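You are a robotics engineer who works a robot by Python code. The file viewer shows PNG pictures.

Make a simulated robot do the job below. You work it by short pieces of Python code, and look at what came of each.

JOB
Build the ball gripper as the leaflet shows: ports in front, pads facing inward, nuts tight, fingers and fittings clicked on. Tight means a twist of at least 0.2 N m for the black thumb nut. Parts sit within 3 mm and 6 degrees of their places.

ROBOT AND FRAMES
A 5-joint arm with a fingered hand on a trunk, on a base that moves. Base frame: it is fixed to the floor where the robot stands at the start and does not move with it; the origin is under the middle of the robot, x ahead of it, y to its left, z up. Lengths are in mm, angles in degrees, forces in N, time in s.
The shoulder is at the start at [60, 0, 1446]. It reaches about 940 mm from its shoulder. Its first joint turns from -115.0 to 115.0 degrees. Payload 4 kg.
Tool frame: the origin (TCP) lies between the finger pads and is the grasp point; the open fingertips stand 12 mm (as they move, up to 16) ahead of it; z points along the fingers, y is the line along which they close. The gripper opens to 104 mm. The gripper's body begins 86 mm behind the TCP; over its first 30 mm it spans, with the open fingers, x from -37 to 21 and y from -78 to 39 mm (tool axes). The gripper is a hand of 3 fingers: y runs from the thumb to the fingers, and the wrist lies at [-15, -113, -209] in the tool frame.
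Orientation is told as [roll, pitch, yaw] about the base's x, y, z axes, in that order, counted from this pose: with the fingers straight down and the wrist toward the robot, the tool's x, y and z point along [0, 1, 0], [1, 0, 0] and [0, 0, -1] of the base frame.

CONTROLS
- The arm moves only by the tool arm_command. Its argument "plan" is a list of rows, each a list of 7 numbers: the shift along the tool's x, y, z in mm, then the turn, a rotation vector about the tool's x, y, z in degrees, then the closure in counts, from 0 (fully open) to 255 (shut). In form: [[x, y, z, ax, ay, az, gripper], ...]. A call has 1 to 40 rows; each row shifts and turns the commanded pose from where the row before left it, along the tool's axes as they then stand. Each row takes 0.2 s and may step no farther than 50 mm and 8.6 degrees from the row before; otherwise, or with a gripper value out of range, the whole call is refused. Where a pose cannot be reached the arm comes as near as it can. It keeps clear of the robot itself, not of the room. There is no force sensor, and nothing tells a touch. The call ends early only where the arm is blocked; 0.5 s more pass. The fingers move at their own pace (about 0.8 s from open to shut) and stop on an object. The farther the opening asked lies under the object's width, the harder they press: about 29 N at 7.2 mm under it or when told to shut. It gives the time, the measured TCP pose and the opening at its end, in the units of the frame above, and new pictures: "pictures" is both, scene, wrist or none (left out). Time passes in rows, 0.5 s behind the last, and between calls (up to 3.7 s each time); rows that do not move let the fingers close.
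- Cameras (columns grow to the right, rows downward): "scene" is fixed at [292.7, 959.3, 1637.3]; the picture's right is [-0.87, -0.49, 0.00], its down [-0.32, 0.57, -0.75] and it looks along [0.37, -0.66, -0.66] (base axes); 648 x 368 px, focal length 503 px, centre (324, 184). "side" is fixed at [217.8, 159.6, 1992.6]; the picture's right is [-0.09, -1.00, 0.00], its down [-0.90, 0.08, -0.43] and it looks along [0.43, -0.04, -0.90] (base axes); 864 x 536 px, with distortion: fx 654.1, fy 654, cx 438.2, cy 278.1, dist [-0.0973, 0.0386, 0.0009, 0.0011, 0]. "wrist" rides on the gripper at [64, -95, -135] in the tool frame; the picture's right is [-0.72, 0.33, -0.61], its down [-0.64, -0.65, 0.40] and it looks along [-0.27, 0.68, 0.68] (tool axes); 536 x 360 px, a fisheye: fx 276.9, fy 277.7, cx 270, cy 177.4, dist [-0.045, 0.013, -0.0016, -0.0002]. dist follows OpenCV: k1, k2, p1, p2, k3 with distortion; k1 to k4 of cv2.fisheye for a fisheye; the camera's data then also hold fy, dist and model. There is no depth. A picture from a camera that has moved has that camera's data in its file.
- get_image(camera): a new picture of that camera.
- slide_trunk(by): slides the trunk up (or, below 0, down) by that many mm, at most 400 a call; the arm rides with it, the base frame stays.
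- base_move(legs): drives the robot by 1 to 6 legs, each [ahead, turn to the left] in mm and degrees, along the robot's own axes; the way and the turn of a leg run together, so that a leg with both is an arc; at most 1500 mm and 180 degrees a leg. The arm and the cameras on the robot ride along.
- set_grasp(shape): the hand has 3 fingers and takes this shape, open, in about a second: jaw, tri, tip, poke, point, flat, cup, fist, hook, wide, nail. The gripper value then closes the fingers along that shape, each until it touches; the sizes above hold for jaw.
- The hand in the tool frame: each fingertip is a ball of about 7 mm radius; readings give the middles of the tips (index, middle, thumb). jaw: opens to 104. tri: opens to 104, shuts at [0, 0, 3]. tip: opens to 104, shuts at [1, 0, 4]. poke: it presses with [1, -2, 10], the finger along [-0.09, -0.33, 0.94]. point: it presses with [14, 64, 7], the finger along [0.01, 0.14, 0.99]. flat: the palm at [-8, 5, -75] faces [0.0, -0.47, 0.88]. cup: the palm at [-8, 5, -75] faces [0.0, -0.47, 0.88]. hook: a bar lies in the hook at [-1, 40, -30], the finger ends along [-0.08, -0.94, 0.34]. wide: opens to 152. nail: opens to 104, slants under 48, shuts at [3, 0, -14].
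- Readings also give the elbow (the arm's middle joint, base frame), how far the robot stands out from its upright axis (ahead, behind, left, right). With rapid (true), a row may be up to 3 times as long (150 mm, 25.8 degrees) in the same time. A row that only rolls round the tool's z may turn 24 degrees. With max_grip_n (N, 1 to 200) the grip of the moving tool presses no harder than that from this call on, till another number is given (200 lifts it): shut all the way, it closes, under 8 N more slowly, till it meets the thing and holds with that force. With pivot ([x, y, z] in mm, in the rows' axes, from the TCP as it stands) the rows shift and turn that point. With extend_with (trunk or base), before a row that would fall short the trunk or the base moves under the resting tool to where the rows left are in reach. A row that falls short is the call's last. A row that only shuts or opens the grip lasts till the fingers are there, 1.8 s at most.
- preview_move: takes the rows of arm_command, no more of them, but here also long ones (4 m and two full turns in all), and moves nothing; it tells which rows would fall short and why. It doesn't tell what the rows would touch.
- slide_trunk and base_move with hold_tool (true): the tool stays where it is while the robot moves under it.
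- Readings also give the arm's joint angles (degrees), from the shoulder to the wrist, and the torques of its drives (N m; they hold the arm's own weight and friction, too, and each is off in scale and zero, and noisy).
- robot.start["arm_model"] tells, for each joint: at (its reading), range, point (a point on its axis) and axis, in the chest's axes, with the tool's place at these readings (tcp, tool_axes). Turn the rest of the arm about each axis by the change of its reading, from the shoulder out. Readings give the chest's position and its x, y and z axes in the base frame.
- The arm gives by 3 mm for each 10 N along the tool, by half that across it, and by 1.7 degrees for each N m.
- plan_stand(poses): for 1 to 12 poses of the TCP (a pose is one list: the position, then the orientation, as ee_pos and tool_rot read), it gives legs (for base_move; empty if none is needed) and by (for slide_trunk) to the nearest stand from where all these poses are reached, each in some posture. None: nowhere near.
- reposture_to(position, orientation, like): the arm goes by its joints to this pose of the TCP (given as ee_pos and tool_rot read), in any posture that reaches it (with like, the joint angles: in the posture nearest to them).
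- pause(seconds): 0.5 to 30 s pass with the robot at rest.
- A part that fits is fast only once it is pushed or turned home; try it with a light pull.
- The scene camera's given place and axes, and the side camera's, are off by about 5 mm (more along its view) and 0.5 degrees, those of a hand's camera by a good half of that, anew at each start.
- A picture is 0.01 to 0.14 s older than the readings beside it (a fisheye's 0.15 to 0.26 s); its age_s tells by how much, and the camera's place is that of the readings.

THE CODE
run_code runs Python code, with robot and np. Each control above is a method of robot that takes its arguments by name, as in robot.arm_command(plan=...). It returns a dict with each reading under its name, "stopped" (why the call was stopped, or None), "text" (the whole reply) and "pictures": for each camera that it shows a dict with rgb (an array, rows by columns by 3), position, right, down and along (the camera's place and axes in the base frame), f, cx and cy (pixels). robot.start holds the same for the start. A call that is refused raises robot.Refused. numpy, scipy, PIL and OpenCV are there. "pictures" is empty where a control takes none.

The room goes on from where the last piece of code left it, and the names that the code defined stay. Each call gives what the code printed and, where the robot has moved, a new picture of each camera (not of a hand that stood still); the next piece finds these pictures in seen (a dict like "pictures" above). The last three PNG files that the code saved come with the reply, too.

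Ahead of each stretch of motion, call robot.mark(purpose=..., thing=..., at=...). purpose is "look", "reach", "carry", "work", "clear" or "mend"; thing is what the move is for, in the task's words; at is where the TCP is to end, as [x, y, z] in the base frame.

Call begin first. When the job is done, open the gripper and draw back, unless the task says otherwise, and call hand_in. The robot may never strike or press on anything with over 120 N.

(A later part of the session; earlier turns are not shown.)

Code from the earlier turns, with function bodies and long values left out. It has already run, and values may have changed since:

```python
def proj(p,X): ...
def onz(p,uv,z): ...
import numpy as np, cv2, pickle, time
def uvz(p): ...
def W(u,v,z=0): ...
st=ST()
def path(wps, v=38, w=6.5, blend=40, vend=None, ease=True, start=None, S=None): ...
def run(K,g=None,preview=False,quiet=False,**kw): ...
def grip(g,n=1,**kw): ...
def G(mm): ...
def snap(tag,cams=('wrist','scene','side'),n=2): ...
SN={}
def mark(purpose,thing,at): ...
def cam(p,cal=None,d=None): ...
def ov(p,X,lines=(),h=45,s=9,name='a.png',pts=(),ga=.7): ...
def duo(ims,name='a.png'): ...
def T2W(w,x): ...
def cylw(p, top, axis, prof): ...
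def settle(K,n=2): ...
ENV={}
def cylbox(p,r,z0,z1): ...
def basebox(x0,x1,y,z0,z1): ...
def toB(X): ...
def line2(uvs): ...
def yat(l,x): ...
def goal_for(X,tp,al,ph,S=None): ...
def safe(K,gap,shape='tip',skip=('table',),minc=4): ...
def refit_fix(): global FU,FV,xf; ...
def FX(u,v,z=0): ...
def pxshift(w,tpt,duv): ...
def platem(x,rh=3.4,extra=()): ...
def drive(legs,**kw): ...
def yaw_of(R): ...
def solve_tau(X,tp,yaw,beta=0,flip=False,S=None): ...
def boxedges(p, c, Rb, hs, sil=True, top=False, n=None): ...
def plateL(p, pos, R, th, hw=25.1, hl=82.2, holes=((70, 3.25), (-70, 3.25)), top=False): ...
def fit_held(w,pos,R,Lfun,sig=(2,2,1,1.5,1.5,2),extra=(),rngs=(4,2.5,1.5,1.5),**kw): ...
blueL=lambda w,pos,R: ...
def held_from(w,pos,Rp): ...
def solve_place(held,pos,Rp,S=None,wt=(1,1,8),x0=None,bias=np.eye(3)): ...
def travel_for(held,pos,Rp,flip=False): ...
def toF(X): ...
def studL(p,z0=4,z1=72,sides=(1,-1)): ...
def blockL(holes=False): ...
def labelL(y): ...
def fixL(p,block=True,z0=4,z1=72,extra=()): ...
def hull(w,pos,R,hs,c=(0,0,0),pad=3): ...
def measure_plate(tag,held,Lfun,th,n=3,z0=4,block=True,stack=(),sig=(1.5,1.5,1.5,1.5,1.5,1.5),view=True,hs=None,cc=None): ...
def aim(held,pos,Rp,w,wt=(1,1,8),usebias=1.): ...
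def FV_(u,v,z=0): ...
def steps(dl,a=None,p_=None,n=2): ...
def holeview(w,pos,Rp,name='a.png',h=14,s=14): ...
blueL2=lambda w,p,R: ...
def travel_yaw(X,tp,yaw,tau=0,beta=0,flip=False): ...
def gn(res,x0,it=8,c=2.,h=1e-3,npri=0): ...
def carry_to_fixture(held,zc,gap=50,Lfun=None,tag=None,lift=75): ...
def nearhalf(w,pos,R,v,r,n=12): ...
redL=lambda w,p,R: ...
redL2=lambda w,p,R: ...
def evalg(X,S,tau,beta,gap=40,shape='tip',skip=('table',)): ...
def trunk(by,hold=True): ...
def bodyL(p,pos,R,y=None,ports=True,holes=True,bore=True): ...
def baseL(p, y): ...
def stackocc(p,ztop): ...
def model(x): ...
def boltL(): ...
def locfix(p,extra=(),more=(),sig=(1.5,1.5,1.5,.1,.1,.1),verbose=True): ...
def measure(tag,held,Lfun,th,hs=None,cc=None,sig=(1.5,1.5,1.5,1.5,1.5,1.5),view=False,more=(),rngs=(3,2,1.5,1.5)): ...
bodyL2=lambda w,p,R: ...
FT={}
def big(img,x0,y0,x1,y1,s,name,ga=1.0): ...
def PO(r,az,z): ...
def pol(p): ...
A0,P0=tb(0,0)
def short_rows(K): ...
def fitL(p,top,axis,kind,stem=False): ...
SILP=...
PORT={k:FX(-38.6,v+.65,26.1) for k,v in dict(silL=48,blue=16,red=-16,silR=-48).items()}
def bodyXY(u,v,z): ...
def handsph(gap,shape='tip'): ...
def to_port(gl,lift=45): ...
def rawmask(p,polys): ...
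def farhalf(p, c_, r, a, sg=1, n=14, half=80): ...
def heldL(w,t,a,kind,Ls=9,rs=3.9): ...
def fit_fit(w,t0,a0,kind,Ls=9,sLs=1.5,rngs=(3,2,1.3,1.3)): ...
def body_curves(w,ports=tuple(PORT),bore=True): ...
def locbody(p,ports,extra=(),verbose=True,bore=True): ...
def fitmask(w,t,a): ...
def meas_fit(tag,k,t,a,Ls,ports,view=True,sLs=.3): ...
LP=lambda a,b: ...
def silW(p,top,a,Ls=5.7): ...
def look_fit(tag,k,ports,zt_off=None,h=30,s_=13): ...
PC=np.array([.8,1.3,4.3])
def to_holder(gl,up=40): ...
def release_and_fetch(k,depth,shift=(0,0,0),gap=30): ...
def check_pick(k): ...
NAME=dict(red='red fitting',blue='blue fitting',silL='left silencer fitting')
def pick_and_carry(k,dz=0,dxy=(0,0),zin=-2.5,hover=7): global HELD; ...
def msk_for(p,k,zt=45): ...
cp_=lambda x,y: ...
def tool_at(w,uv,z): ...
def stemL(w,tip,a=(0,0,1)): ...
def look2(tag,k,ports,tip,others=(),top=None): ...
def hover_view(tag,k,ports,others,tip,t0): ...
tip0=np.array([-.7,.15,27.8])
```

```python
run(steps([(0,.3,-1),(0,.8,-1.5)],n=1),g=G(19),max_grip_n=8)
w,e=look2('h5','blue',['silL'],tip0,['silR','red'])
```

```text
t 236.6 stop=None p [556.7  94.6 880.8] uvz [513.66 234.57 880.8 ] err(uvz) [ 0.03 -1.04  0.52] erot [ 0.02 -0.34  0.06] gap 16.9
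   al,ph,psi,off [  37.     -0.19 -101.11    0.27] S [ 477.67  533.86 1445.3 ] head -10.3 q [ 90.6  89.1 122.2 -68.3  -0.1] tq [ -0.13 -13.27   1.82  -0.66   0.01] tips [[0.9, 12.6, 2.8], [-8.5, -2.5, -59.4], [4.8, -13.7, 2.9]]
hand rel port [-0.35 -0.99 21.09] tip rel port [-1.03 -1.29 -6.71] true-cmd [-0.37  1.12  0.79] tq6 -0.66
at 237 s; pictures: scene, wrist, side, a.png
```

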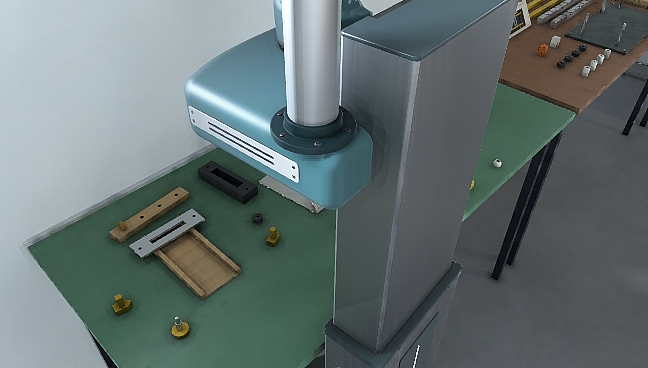

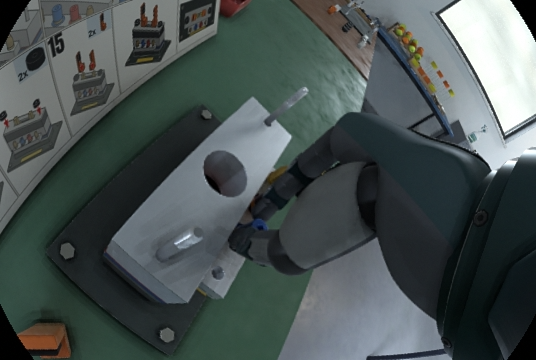

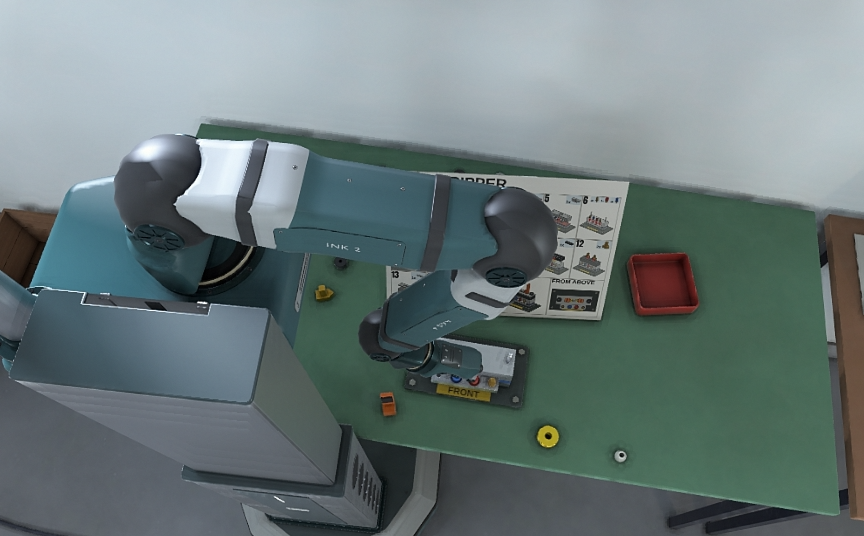

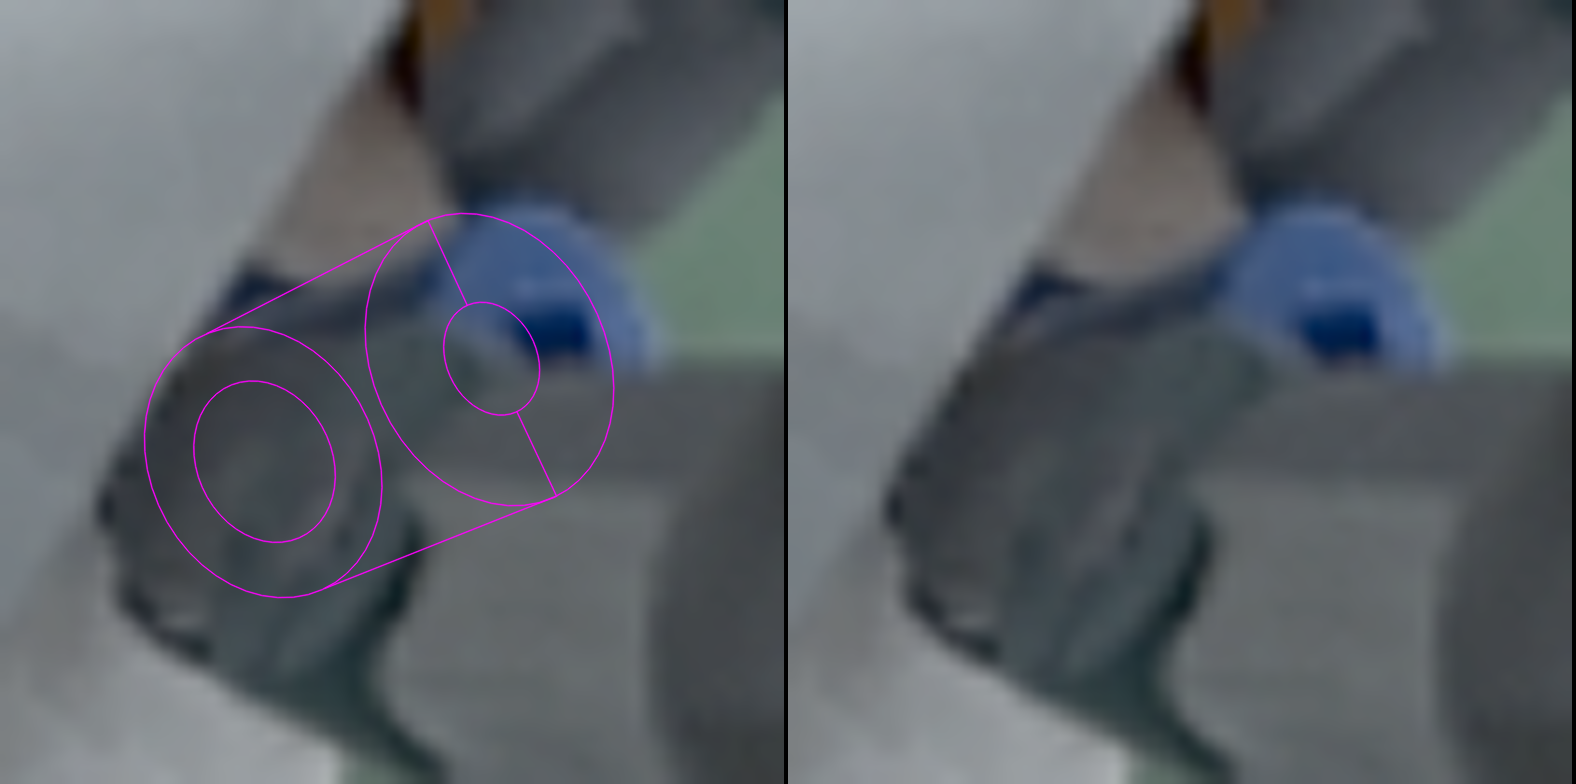

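```python
mark('mend','blue fitting',st.cp+[0,0,-12])
run(steps([(-.4,2,0),(-.7,3.3,0)],n=1),g=G(24))
w,e=look2('h6','blue',['silL'],tip0,['silR','red'])
```

```text
t 237.8 stop=None p [556.5  99.1 880.3] uvz [512.31 238.86 880.3 ] err(uvz) [-0.62 -0.04  0.02] erot [-0.    0.    0.21] gap 25.1
   al,ph,psi,off [  37.     -0.46 -101.38    0.35] S [ 477.81  534.13 1445.3 ] head -10.3 q [ 90.7  89.4 122.6 -69.   -0.2] tq [  0.17 -14.01   1.39  -0.6    0.03] tips [[-0.1, 19.6, 4.9], [-8.6, -4.6, -49.8], [-0.3, -20.4, 3.4]]
hand rel port [-0.89  3.38 21.27] tip rel port [-1.63  3.08 -6.52] true-cmd [-0.21  2.19  0.97] tq6 -0.6
at 238 s; pictures: scene, wrist, side, a.png
```

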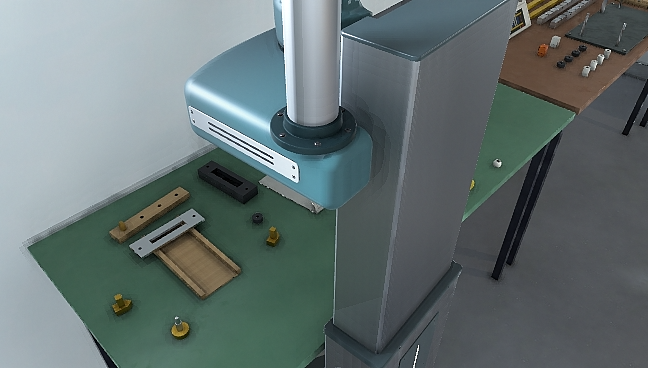

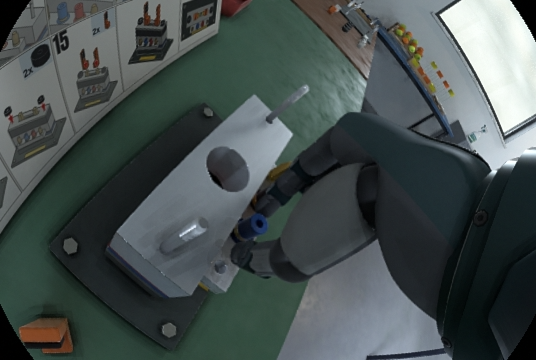

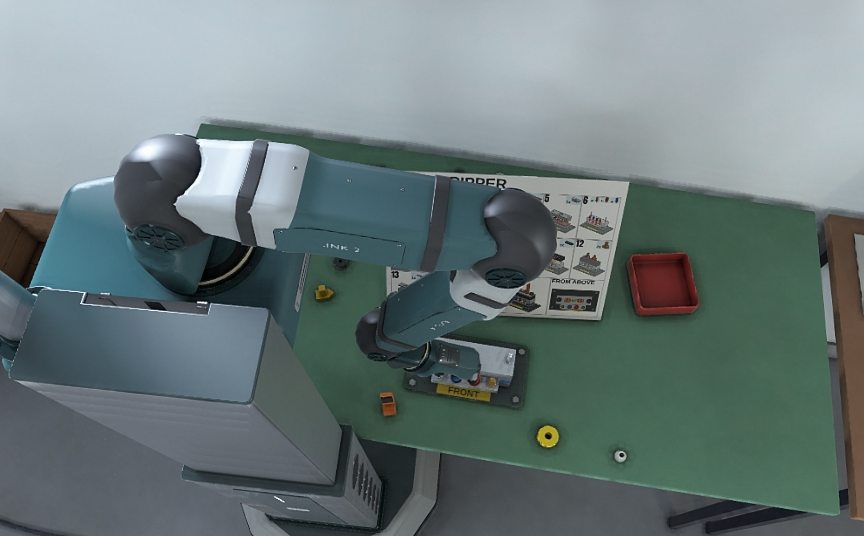

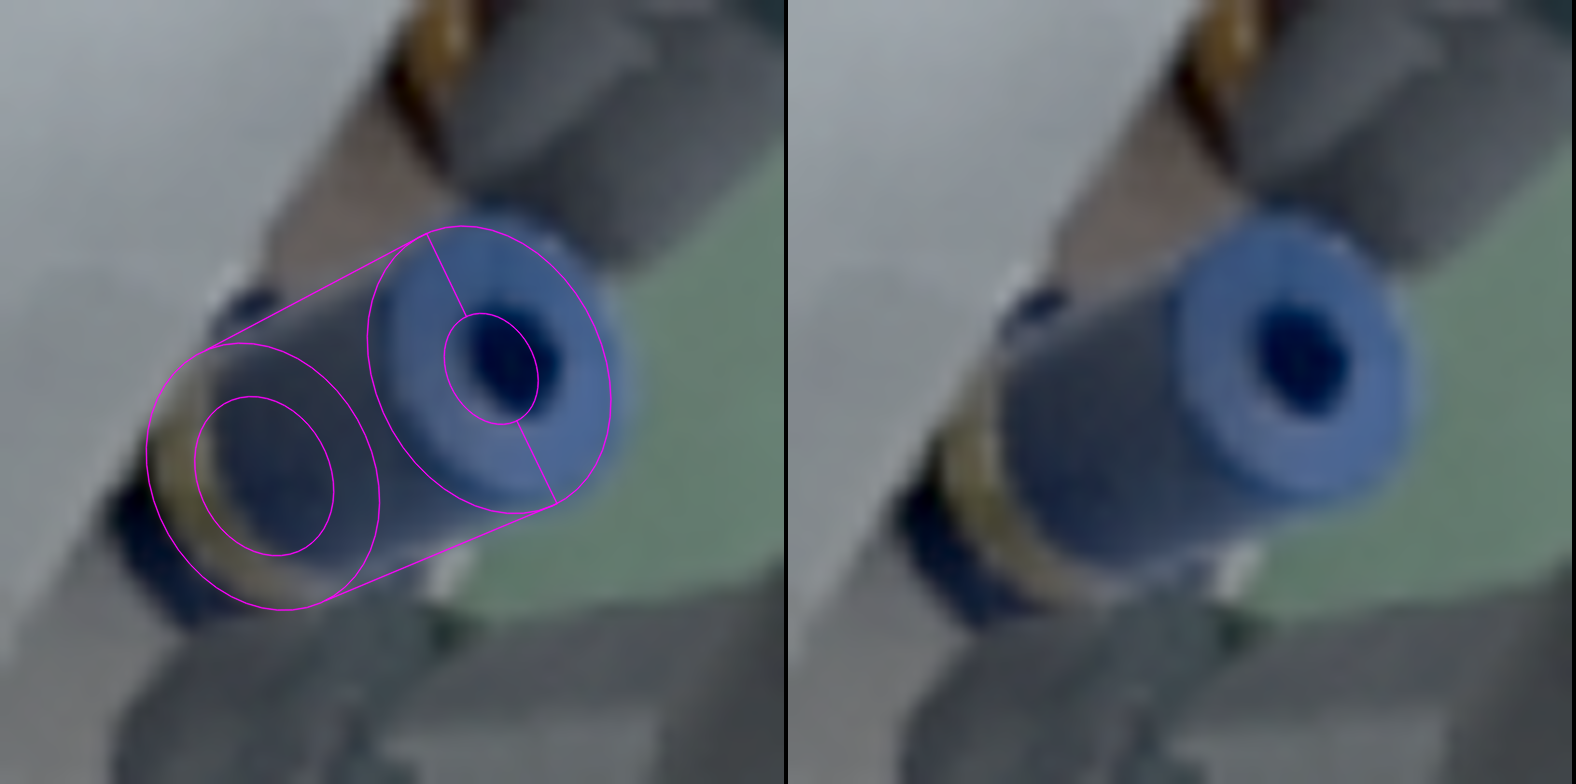

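```python
mark('work','blue fitting',st.cp+[0,0,-12])
run(steps([(0,-2,0),(0,-3.2,0)],n=0),g=[G(24),G(20)],quiet=True)
grip(255,max_grip_n=20)
run(steps([(0,0,-3),(0,.2,-6.5),(0,.5,-10),(0,.8,-12.8)],n=1))
w,e=look2('h7','blue',['silL'],tip0,['silR','red'])
```

```text
t 240.1 stop=None p [556.2  94.3 880.1] uvz [513.25 234.15 880.1 ] err(uvz) [ 0.32 -1.56 -0.18] erot [-0.   -0.02  0.25] gap 8.7
   al,ph,psi,off [  37.     -0.3  -101.17    0.22] S [ 477.79  533.81 1445.3 ] head -10.3 q [ 90.7  89.4 122.2 -68.5  -0.1] tq [ -0.49 -12.79   1.97  -0.4    0.04] tips [[3.9, 10.1, 3.3], [-8.4, -2.7, -53.4], [-3.1, -10.7, 1.8]]
t 241.4 stop=None p [555.5  96.7 871.5] uvz [511.96 236.29 871.5 ] err(uvz) [-0.97 -0.22  4.02] erot [-0.31  0.06  0.24] gap 8.6
   al,ph,psi,off [  37.3    -0.49 -101.34    0.25] S [ 477.46  535.07 1445.01] head -10.3 q [ 90.7  90.9 120.6 -68.8  -0.2] tq [-0.24 -8.71  1.4   0.93 -0.08] tips [[2.4, 9.9, 4.7], [-8.3, -3.1, -57.4], [0.4, -11.1, 2.0]]
hand rel port [-1.05  0.62 12.51] tip rel port [ -1.73   0.16 -15.29] true-cmd [-0.37  1.83  5.01] tq6 0.93
at 241 s; pictures: scene, wrist, side, a.png
```

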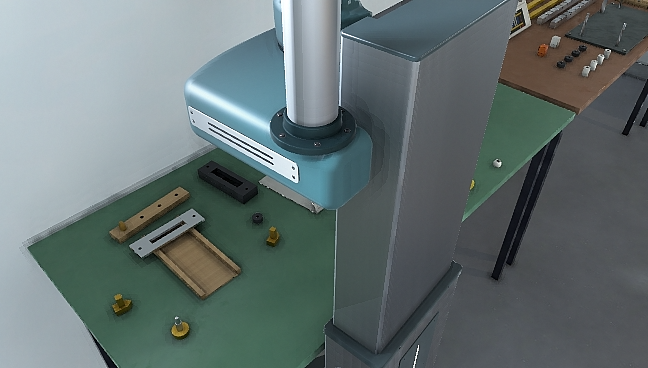

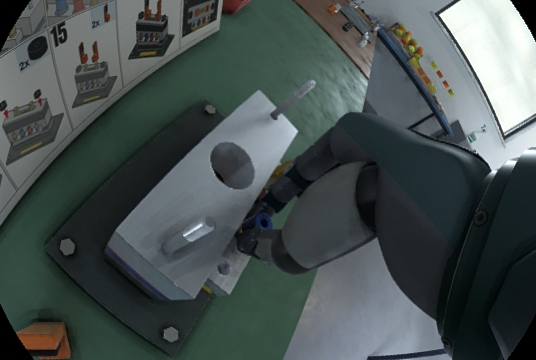

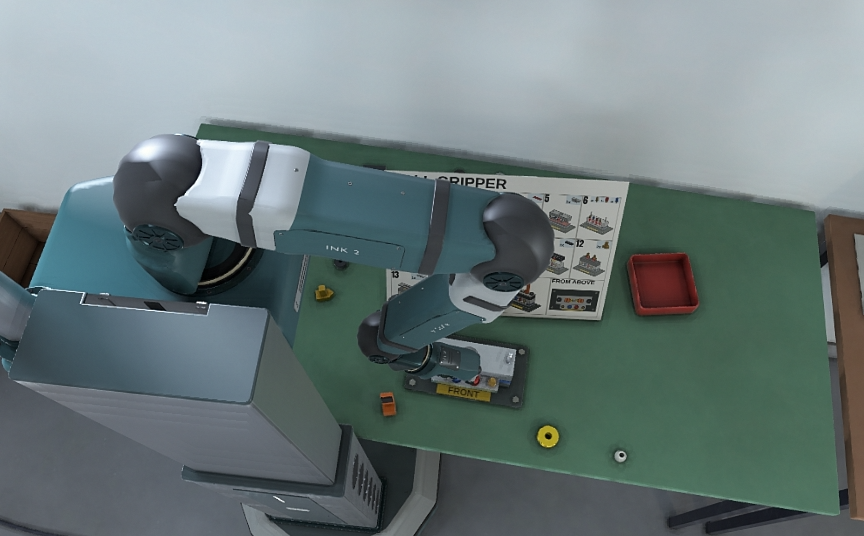

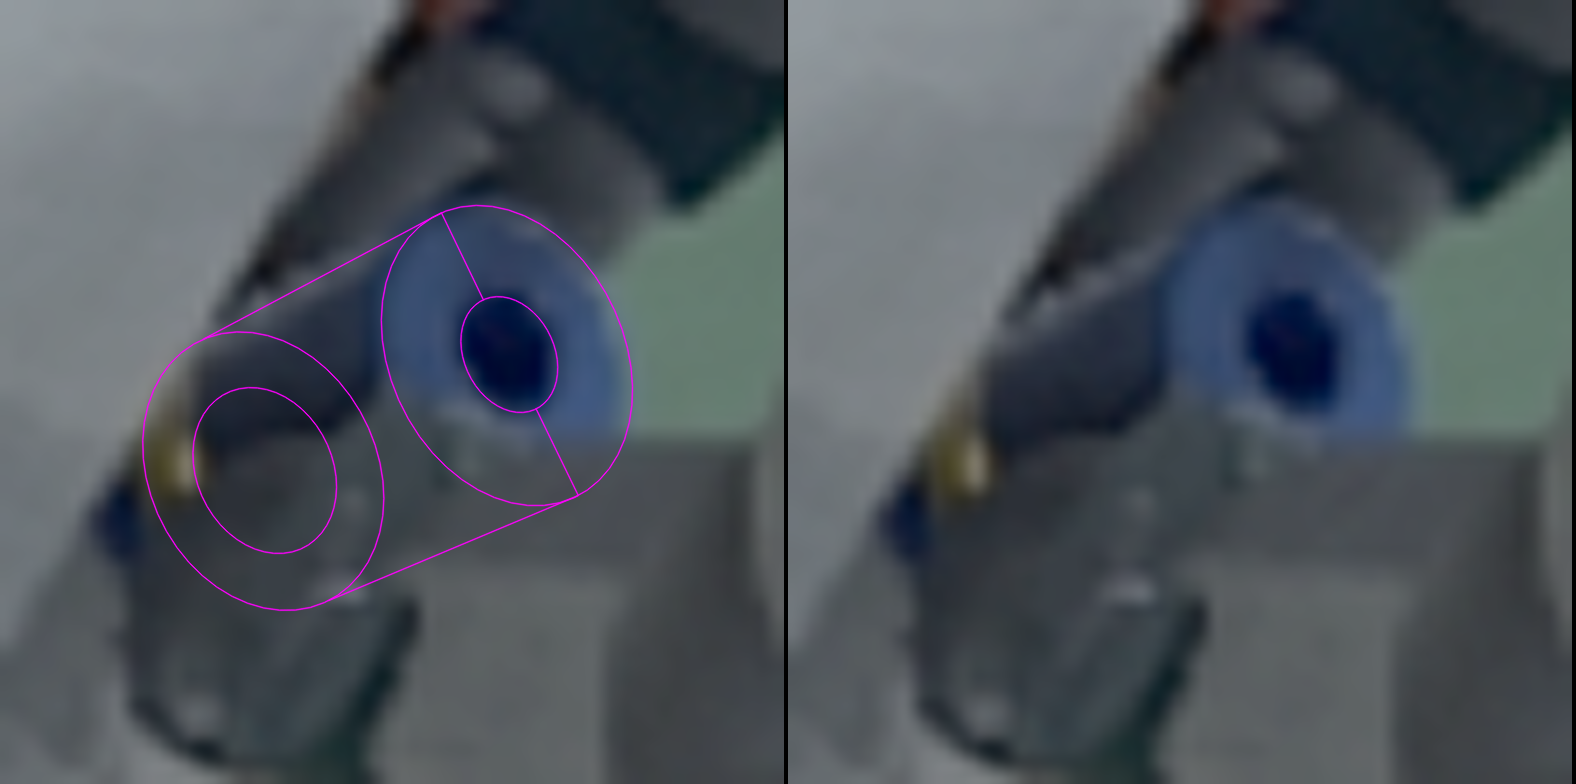

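```python
run(steps([(0,0,4),(0,-.7,7.5),(0,-1.2,10),(0,-1.3,11.5)],n=1),max_grip_n=12)
w,e=look2('h8','blue',['silL'],tip0,['silR','red'])
```

```text
t 242.7 stop=None p [555.8  97.  877. ] uvz [512.17 236.65 877.  ] err(uvz) [-0.76  1.45 -1.98] erot [ 0.   -0.08  0.36] gap 8.7
   al,ph,psi,off [  37.     -0.53 -101.44    0.53] S [ 477.16  534.26 1444.31] head -10.3 q [ 90.5  89.9 121.7 -68.5  -0.1] tq [ -0.7  -14.63   1.87  -1.29   0.13] tips [[1.7, 11.6, 4.5], [-8.3, -2.2, -59.2], [1.5, -12.4, 3.4]]
hand rel port [-1.28  0.21 15.78] tip rel port [ -1.75  -0.14 -12.02] true-cmd [-0.6   2.72 -3.22] tq6 -1.29
at 243 s; pictures: scene, wrist, side, a.png
```

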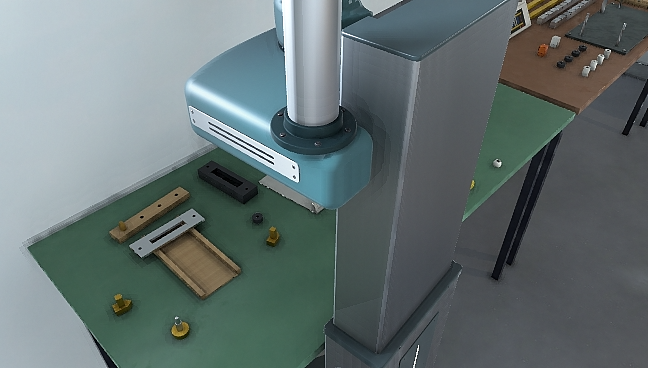

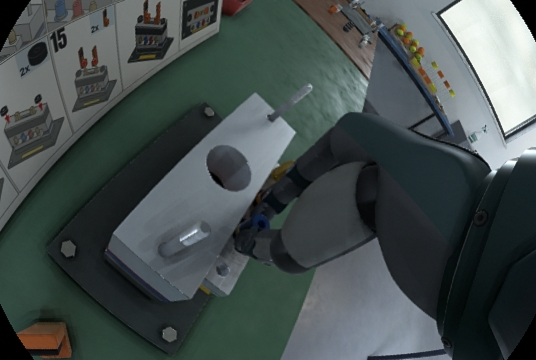

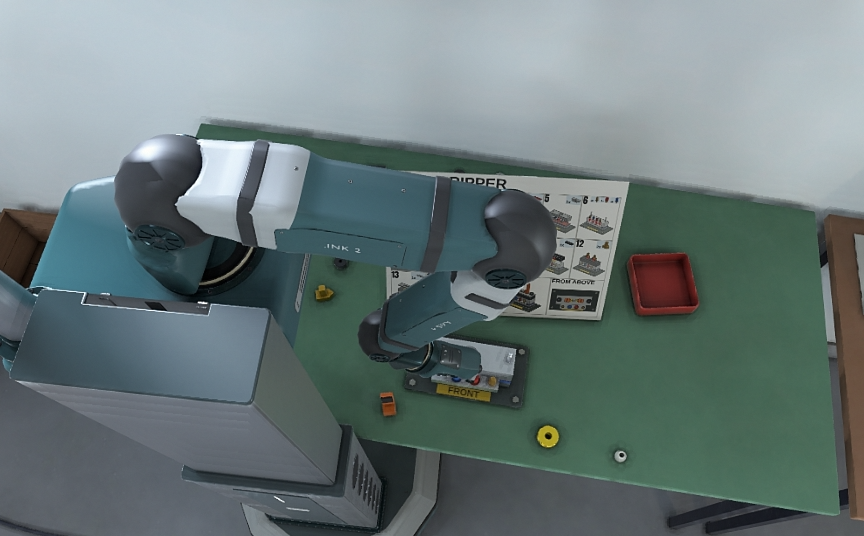

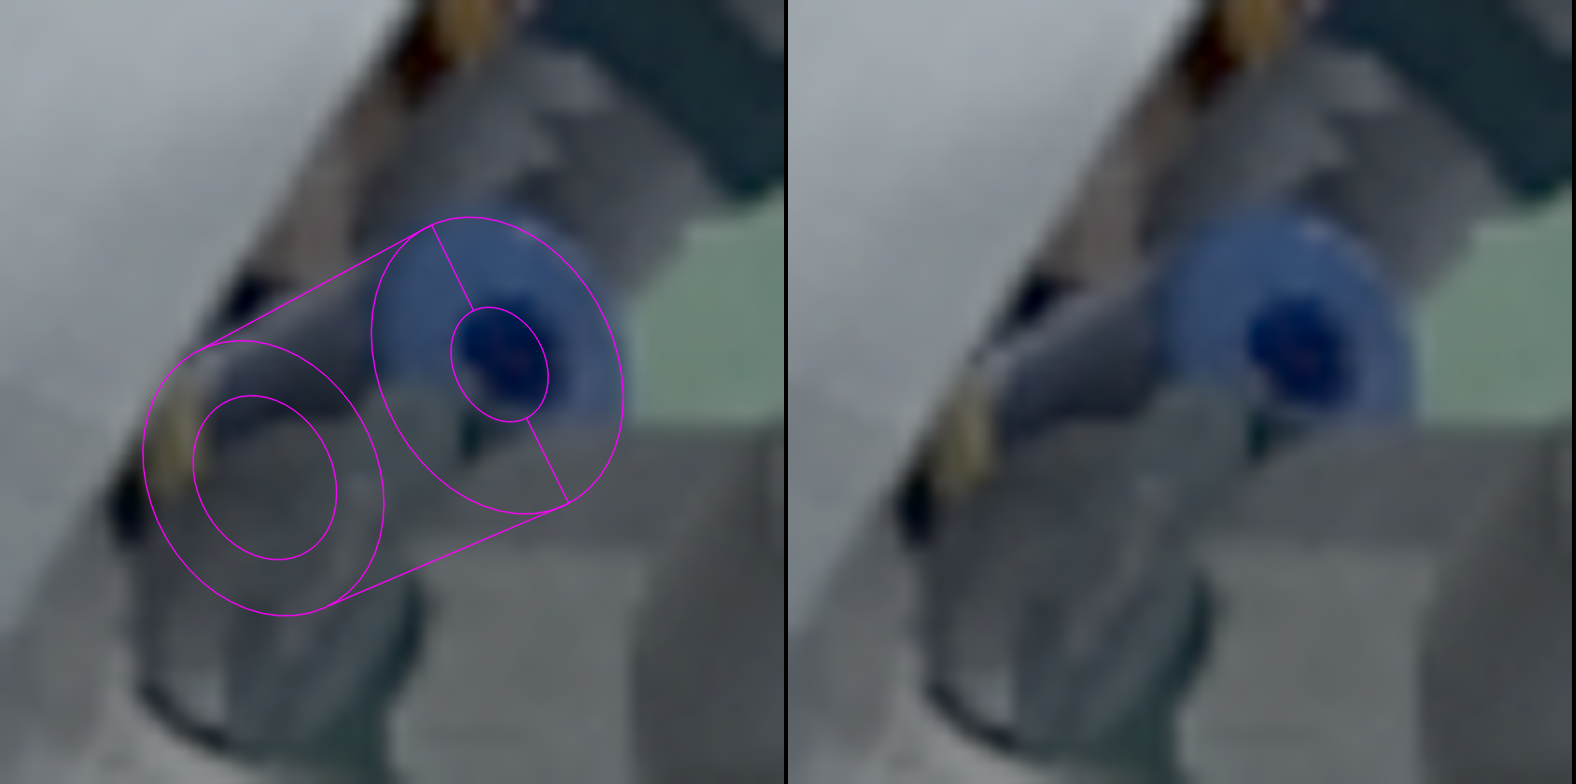

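```python
mark('clear','blue fitting',st.cp+[0,0,40])
run(steps([(0,1.5,-1),(0,3.5,0),(0,4,5)],n=1),g=G(23),max_grip_n=8)
w,e=look2('h9','blue',['silL'],tip0,['silR','red'])
```

```text
t 244.1 stop=None p [557.8  98.6 884.9] uvz [513.69 238.71 884.9 ] err(uvz) [ 0.76 -0.49  0.92] erot [-0.   -0.03  0.22] gap 21.9
   al,ph,psi,off [  37.     -0.03 -100.92    0.15] S [ 477.3   534.51 1444.4 ] head -10.3 q [ 90.5  89.  123.1 -69.1   0. ] tq [ -0.35 -13.25   1.91  -0.6    0.03] tips [[0.2, 18.9, 4.1], [-9.8, -3.7, -49.1], [0.7, -19.0, 2.6]]
hand rel port [-0.63  3.44 23.72] tip rel port [-1.17  3.13 -4.08] true-cmd [ 0.05  1.95 -0.28] tq6 -0.6
at 244 s; pictures: scene, wrist, side, a.png
```

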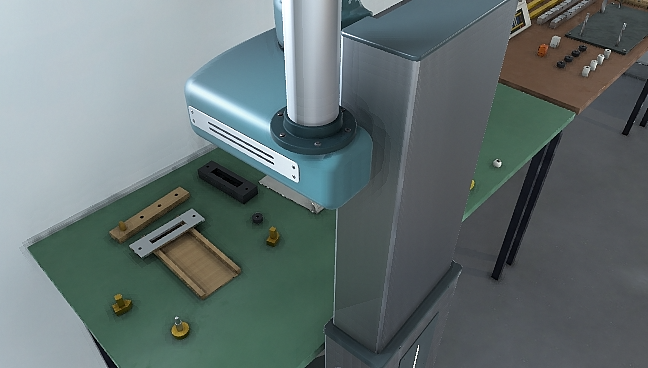

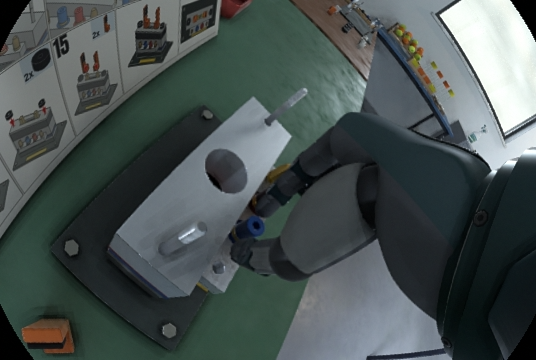

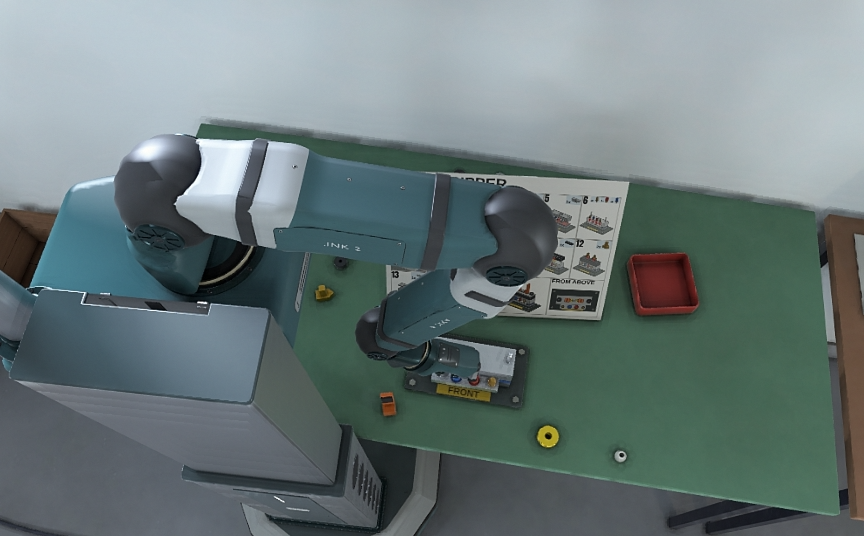

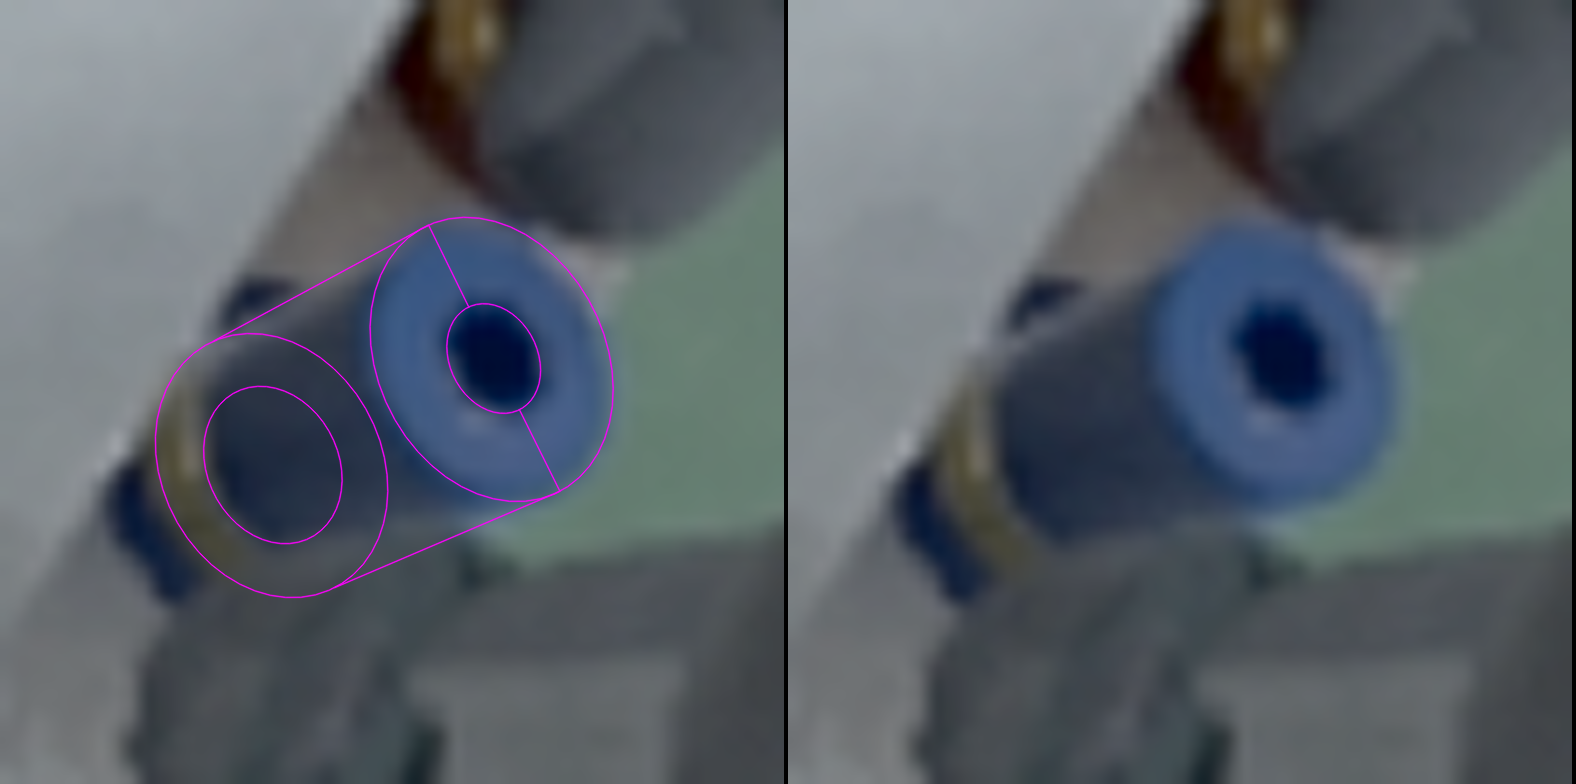

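```python
HELD=None
ENV['bluep']=cylbox(PORT['blue'],6.5,860,879.5)
k='silL'; X=FT[k]+[0,0,-3]
gl=goal_for(X,PC+[.5,1.8,0],A0,P0)+W(-1.2,.7,-1.0)
K=to_holder(gl,up=32); ok=safe(K,26,skip=('table','silRp','redp','bluep','stack','ledge')); b_,t=short_rows(K); print(t)
if ok and not b_:
    mark('reach',NAME[k],gl)
    run(K,g=[G(23)]*3+[G(30)]*(len(K)-3))
    w,top=check_pick(k)
```

```text
clear [(14.9, 'studL', 'index', 3), (27.1, 'leaflet', 'index', 9), (49.1, 'f1', 'thumb', 6), (51.6, 'studR', 'index', 0)] reach 540 n 24 OK (array([-20.,  81.,  91., -89.,  -0.]), array([ 91.,  92., 139., -39.,   0.]))
every row is in reach
t 249.1 stop=None p [1070.2  486.7  840.9] uvz [909.07 745.52 840.9 ] err(uvz) [ 0.62 -0.8   2.17] erot [ 0.04 -0.09 -0.36] gap 27.8
   al,ph,psi,off [37.1   0.23  9.38 -0.17] S [ 477.34  534.73 1444.4 ] head -10.3 q [-19.6  90.3  91.3 -38.8   0.2] tq [ -0.77 -16.72  -1.86  -0.74   0.04] tips [[0.1, 22.0, 3.6], [-8.6, -2.2, -46.7], [-0.5, -21.8, 2.9]]
efit [-1.42  1.24  0.  ] sd [0.16 0.08 0.1 ] n 42 med|e| 0.26
top in tool [2.62 2.45 2.48]
at 249 s; pictures: scene, wrist, side, a.png
```

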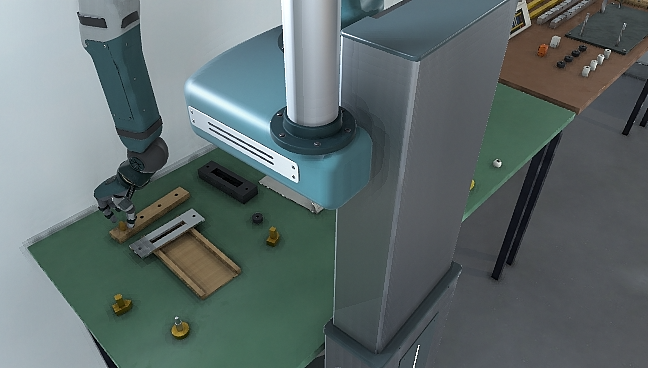

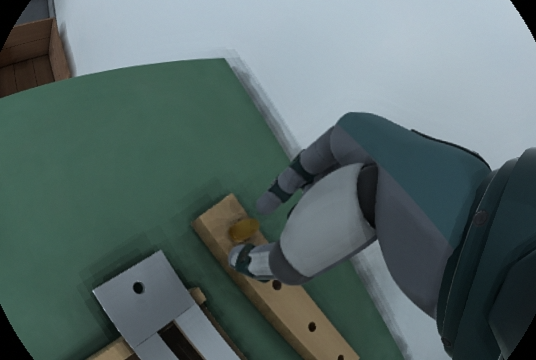

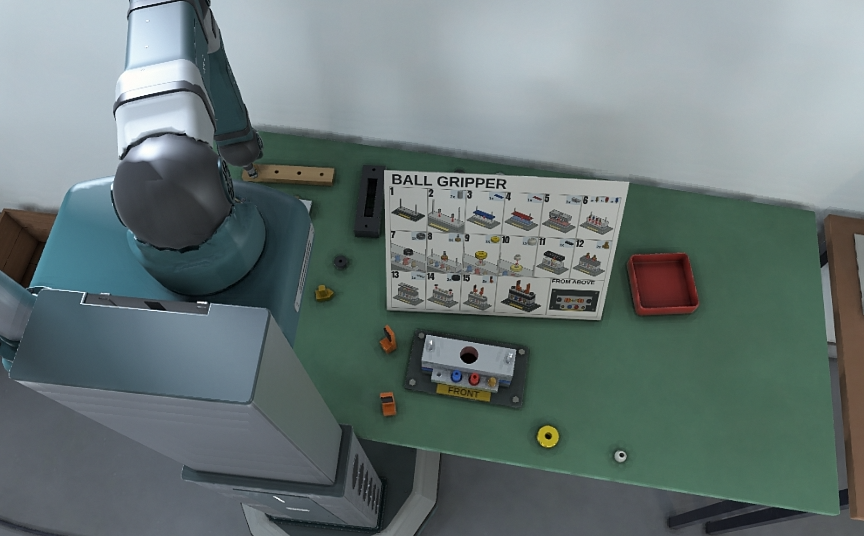

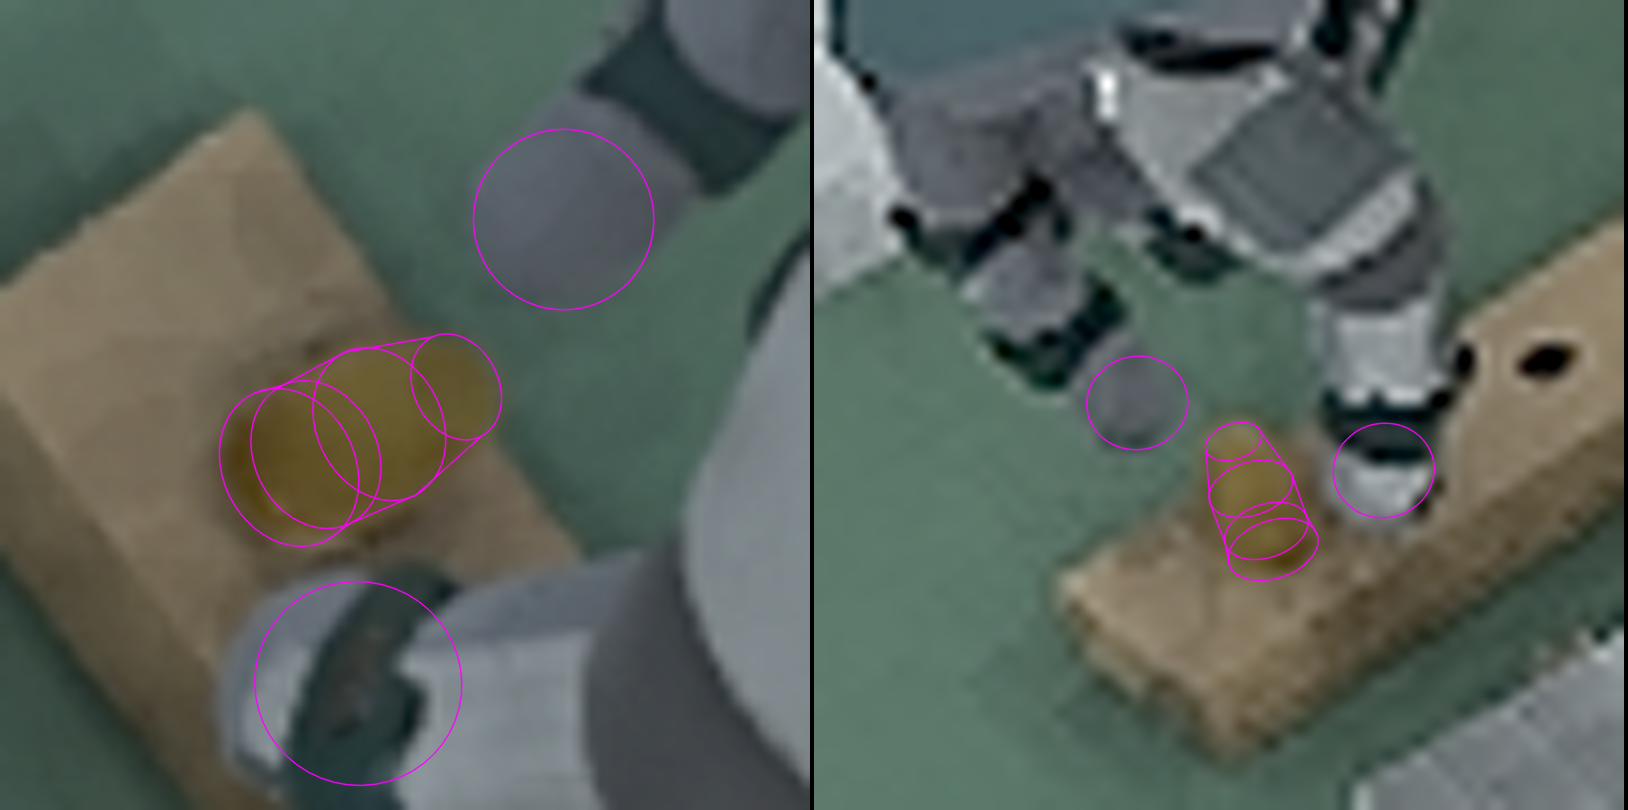

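```python
def to_port(gl,lift=45):
    r_,az,_=pol(gl)
    wps=[(st.cp+[0,0,lift+25],A0,P0),(PO(223,-15,936),38,P0),(PO(213,-32,938),38,P0),(PO(208,-60,942),38,P0),(PO(213,-82,942),A0,P0),(gl+W(-3,0,32),A0,P0),(gl,A0,P0)]
    return settle(path(wps,v=40,w=7.8,blend=[25,60,60,45,25,20]))
w0=pick_and_carry('silL',dz=-3.2,dxy=(2.5,.5),zin=-2,hover=6)
tip0=np.array([1.5,.5,29]); t0=np.array([1.5,1.5,-2])
w=hover_view('i1','silL',[],['blue','red','silR'],tip0,t0)
```

```text
t 251.8 stop=None p [1071.2  487.7  838. ] uvz [909.78 746.74 838.  ] err(uvz) [ 1.91 -2.06  2.47] erot [ 0.04 -0.09 -0.13] gap 8.9
   al,ph,psi,off [37.1  -0.21  9.34  0.16] S [ 477.32  534.82 1444.4 ] head -10.3 q [-19.9  90.9  90.4 -38.5   0.1] tq [ -0.35 -16.6   -1.75  -0.57   0.06] tips [[0.8, 7.7, 2.4], [-8.3, -3.4, -51.2], [-0.3, -11.7, 1.6]]
clear [(4.8, 'ledge', 'held', 22), (5.6, 'bluep', 'index', 22), (6.0, 'stack', 'held', 22), (22.7, 'studL', 'index', 18)] reach 530 n 25 OK (array([-20.,  79.,  94., -89.,  -0.]), array([ 91.,  91., 140., -39.,  -0.]))
every row is in reach
t 257.4 stop=None p [563.9 126.6 894.1] uvz [512.39 267.34 894.1 ] err(uvz) [-0.01 -1.25  0.12] erot [ 0.01 -0.1   0.13] gap 0.1
   al,ph,psi,off [  37.     -0.24 -100.88    0.31] S [ 477.3  534.5 1444.4] head -10.3 q [ 90.2  90.  127.4 -74.3   0.1] tq [ -0.41 -12.87   2.45  -0.66  -0.01] tips [[1.5, 4.3, 3.7], [-9.2, -4.5, -48.4], [0.2, -9.3, 3.3]]
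efit [ 0.17  2.99 -0.51 -0.29 -0.2   0.01] sd [0.07 0.09 0.15 0.05 0.06 0.04] n 227 med|e| 0.18
hand rel port [-1.8   0.56 33.6 ] true-cmd [-0.61  1.69 -0.4 ] tip rel port [-0.08  0.06  4.61]
at 259 s; pictures: scene, wrist, side, a.png
```

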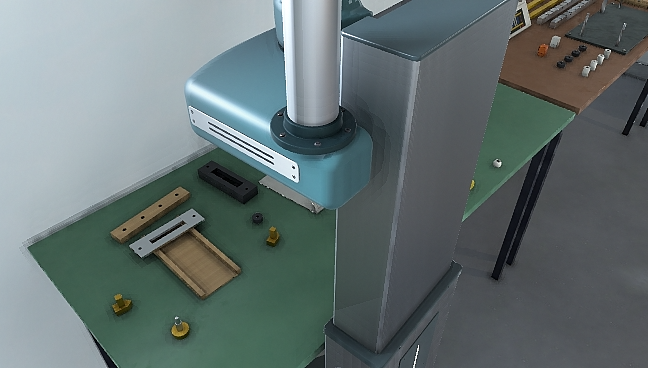

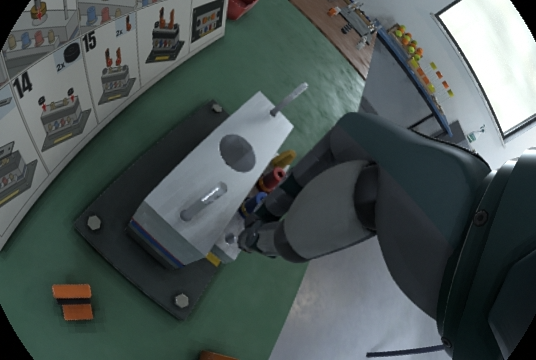

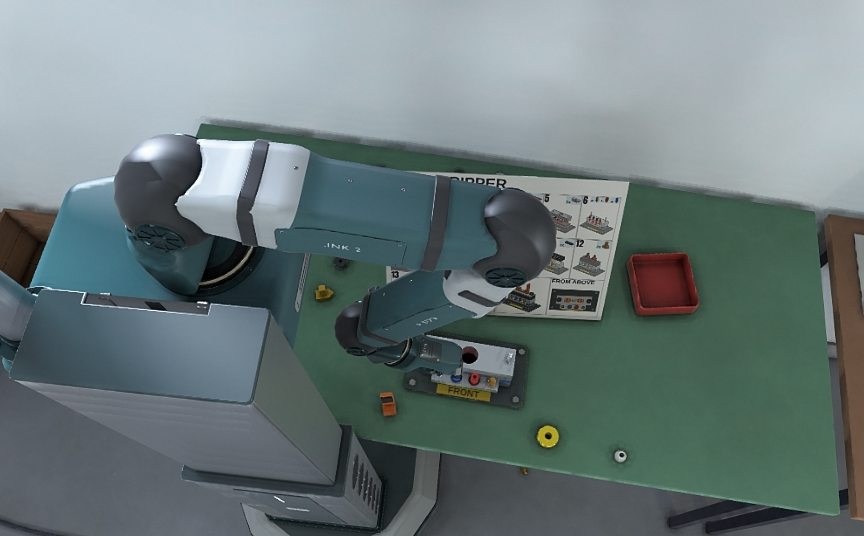

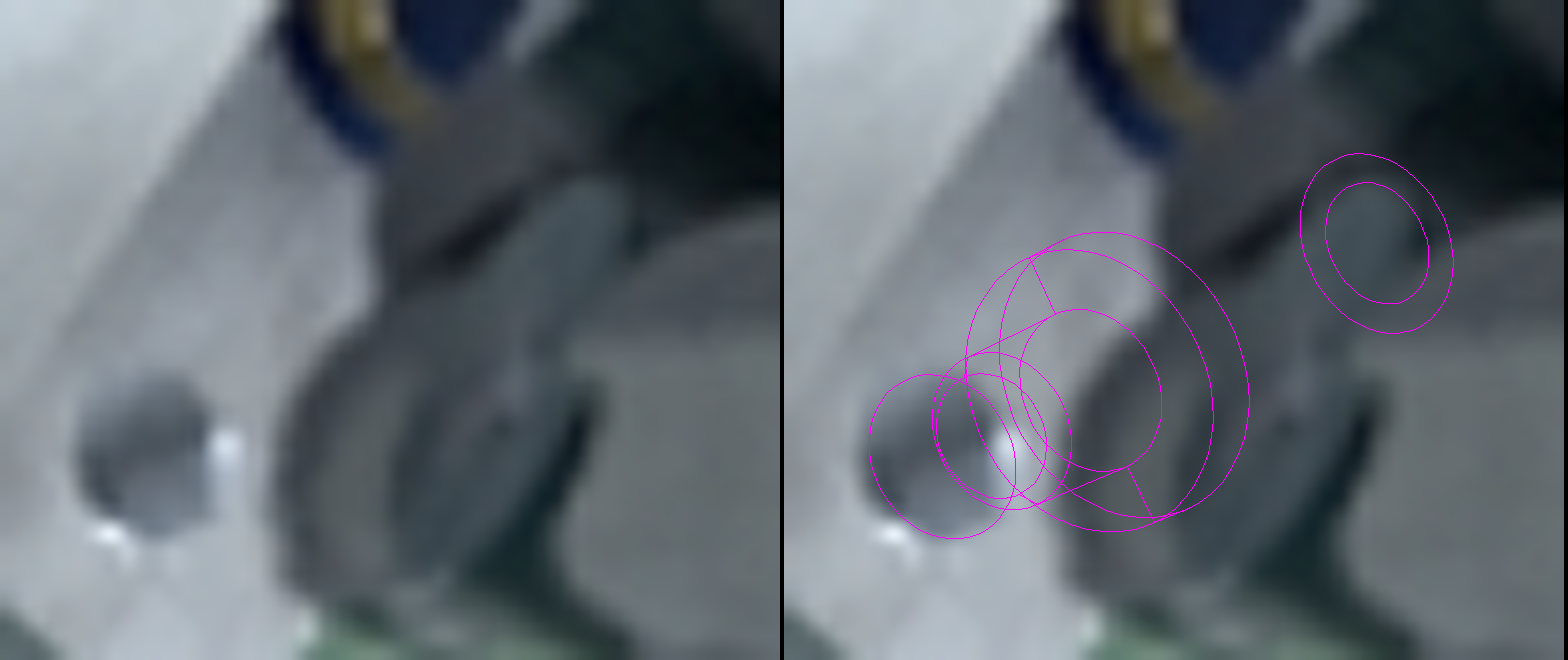

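```python
HELD=None
s=snap('i2',n=6); sd=cam(s['side']); w=cam(s['wrist'])
big(s['side']['rgb'],494,445,554,495,18,'a.png',.7)
for z in (6,100,200): print(z,uvz(onz(sd,[524,470],z)))
wq=cam(SN['qsilL']['wrist']); duo([ov(wq,T2W(wq,[1,1,12]),cylw(wq,T2W(wq,[1,1.3,-2]),[0,0,-1],SILP),h=32,s=12,name=None),ov(wq,T2W(wq,[1,1,12]),[],h=32,s=12,name=None)],'b.png')
big(s['wrist']['rgb'],0,0,536,360,3,'c.png',.7)
print(proj(w,onz(sd,[524,470],6)),proj(cam(s['scene']),onz(sd,[524,470],6)))
```

```text
6 [521.92  12.81   6.  ]
100 [505.36  22.07 100.  ]
200 [487.74  31.91 200.  ]
[[148.13 237.99]] [[413.85 332.45]]
at 267 s; pictures: a.png, b.png, c.png
```

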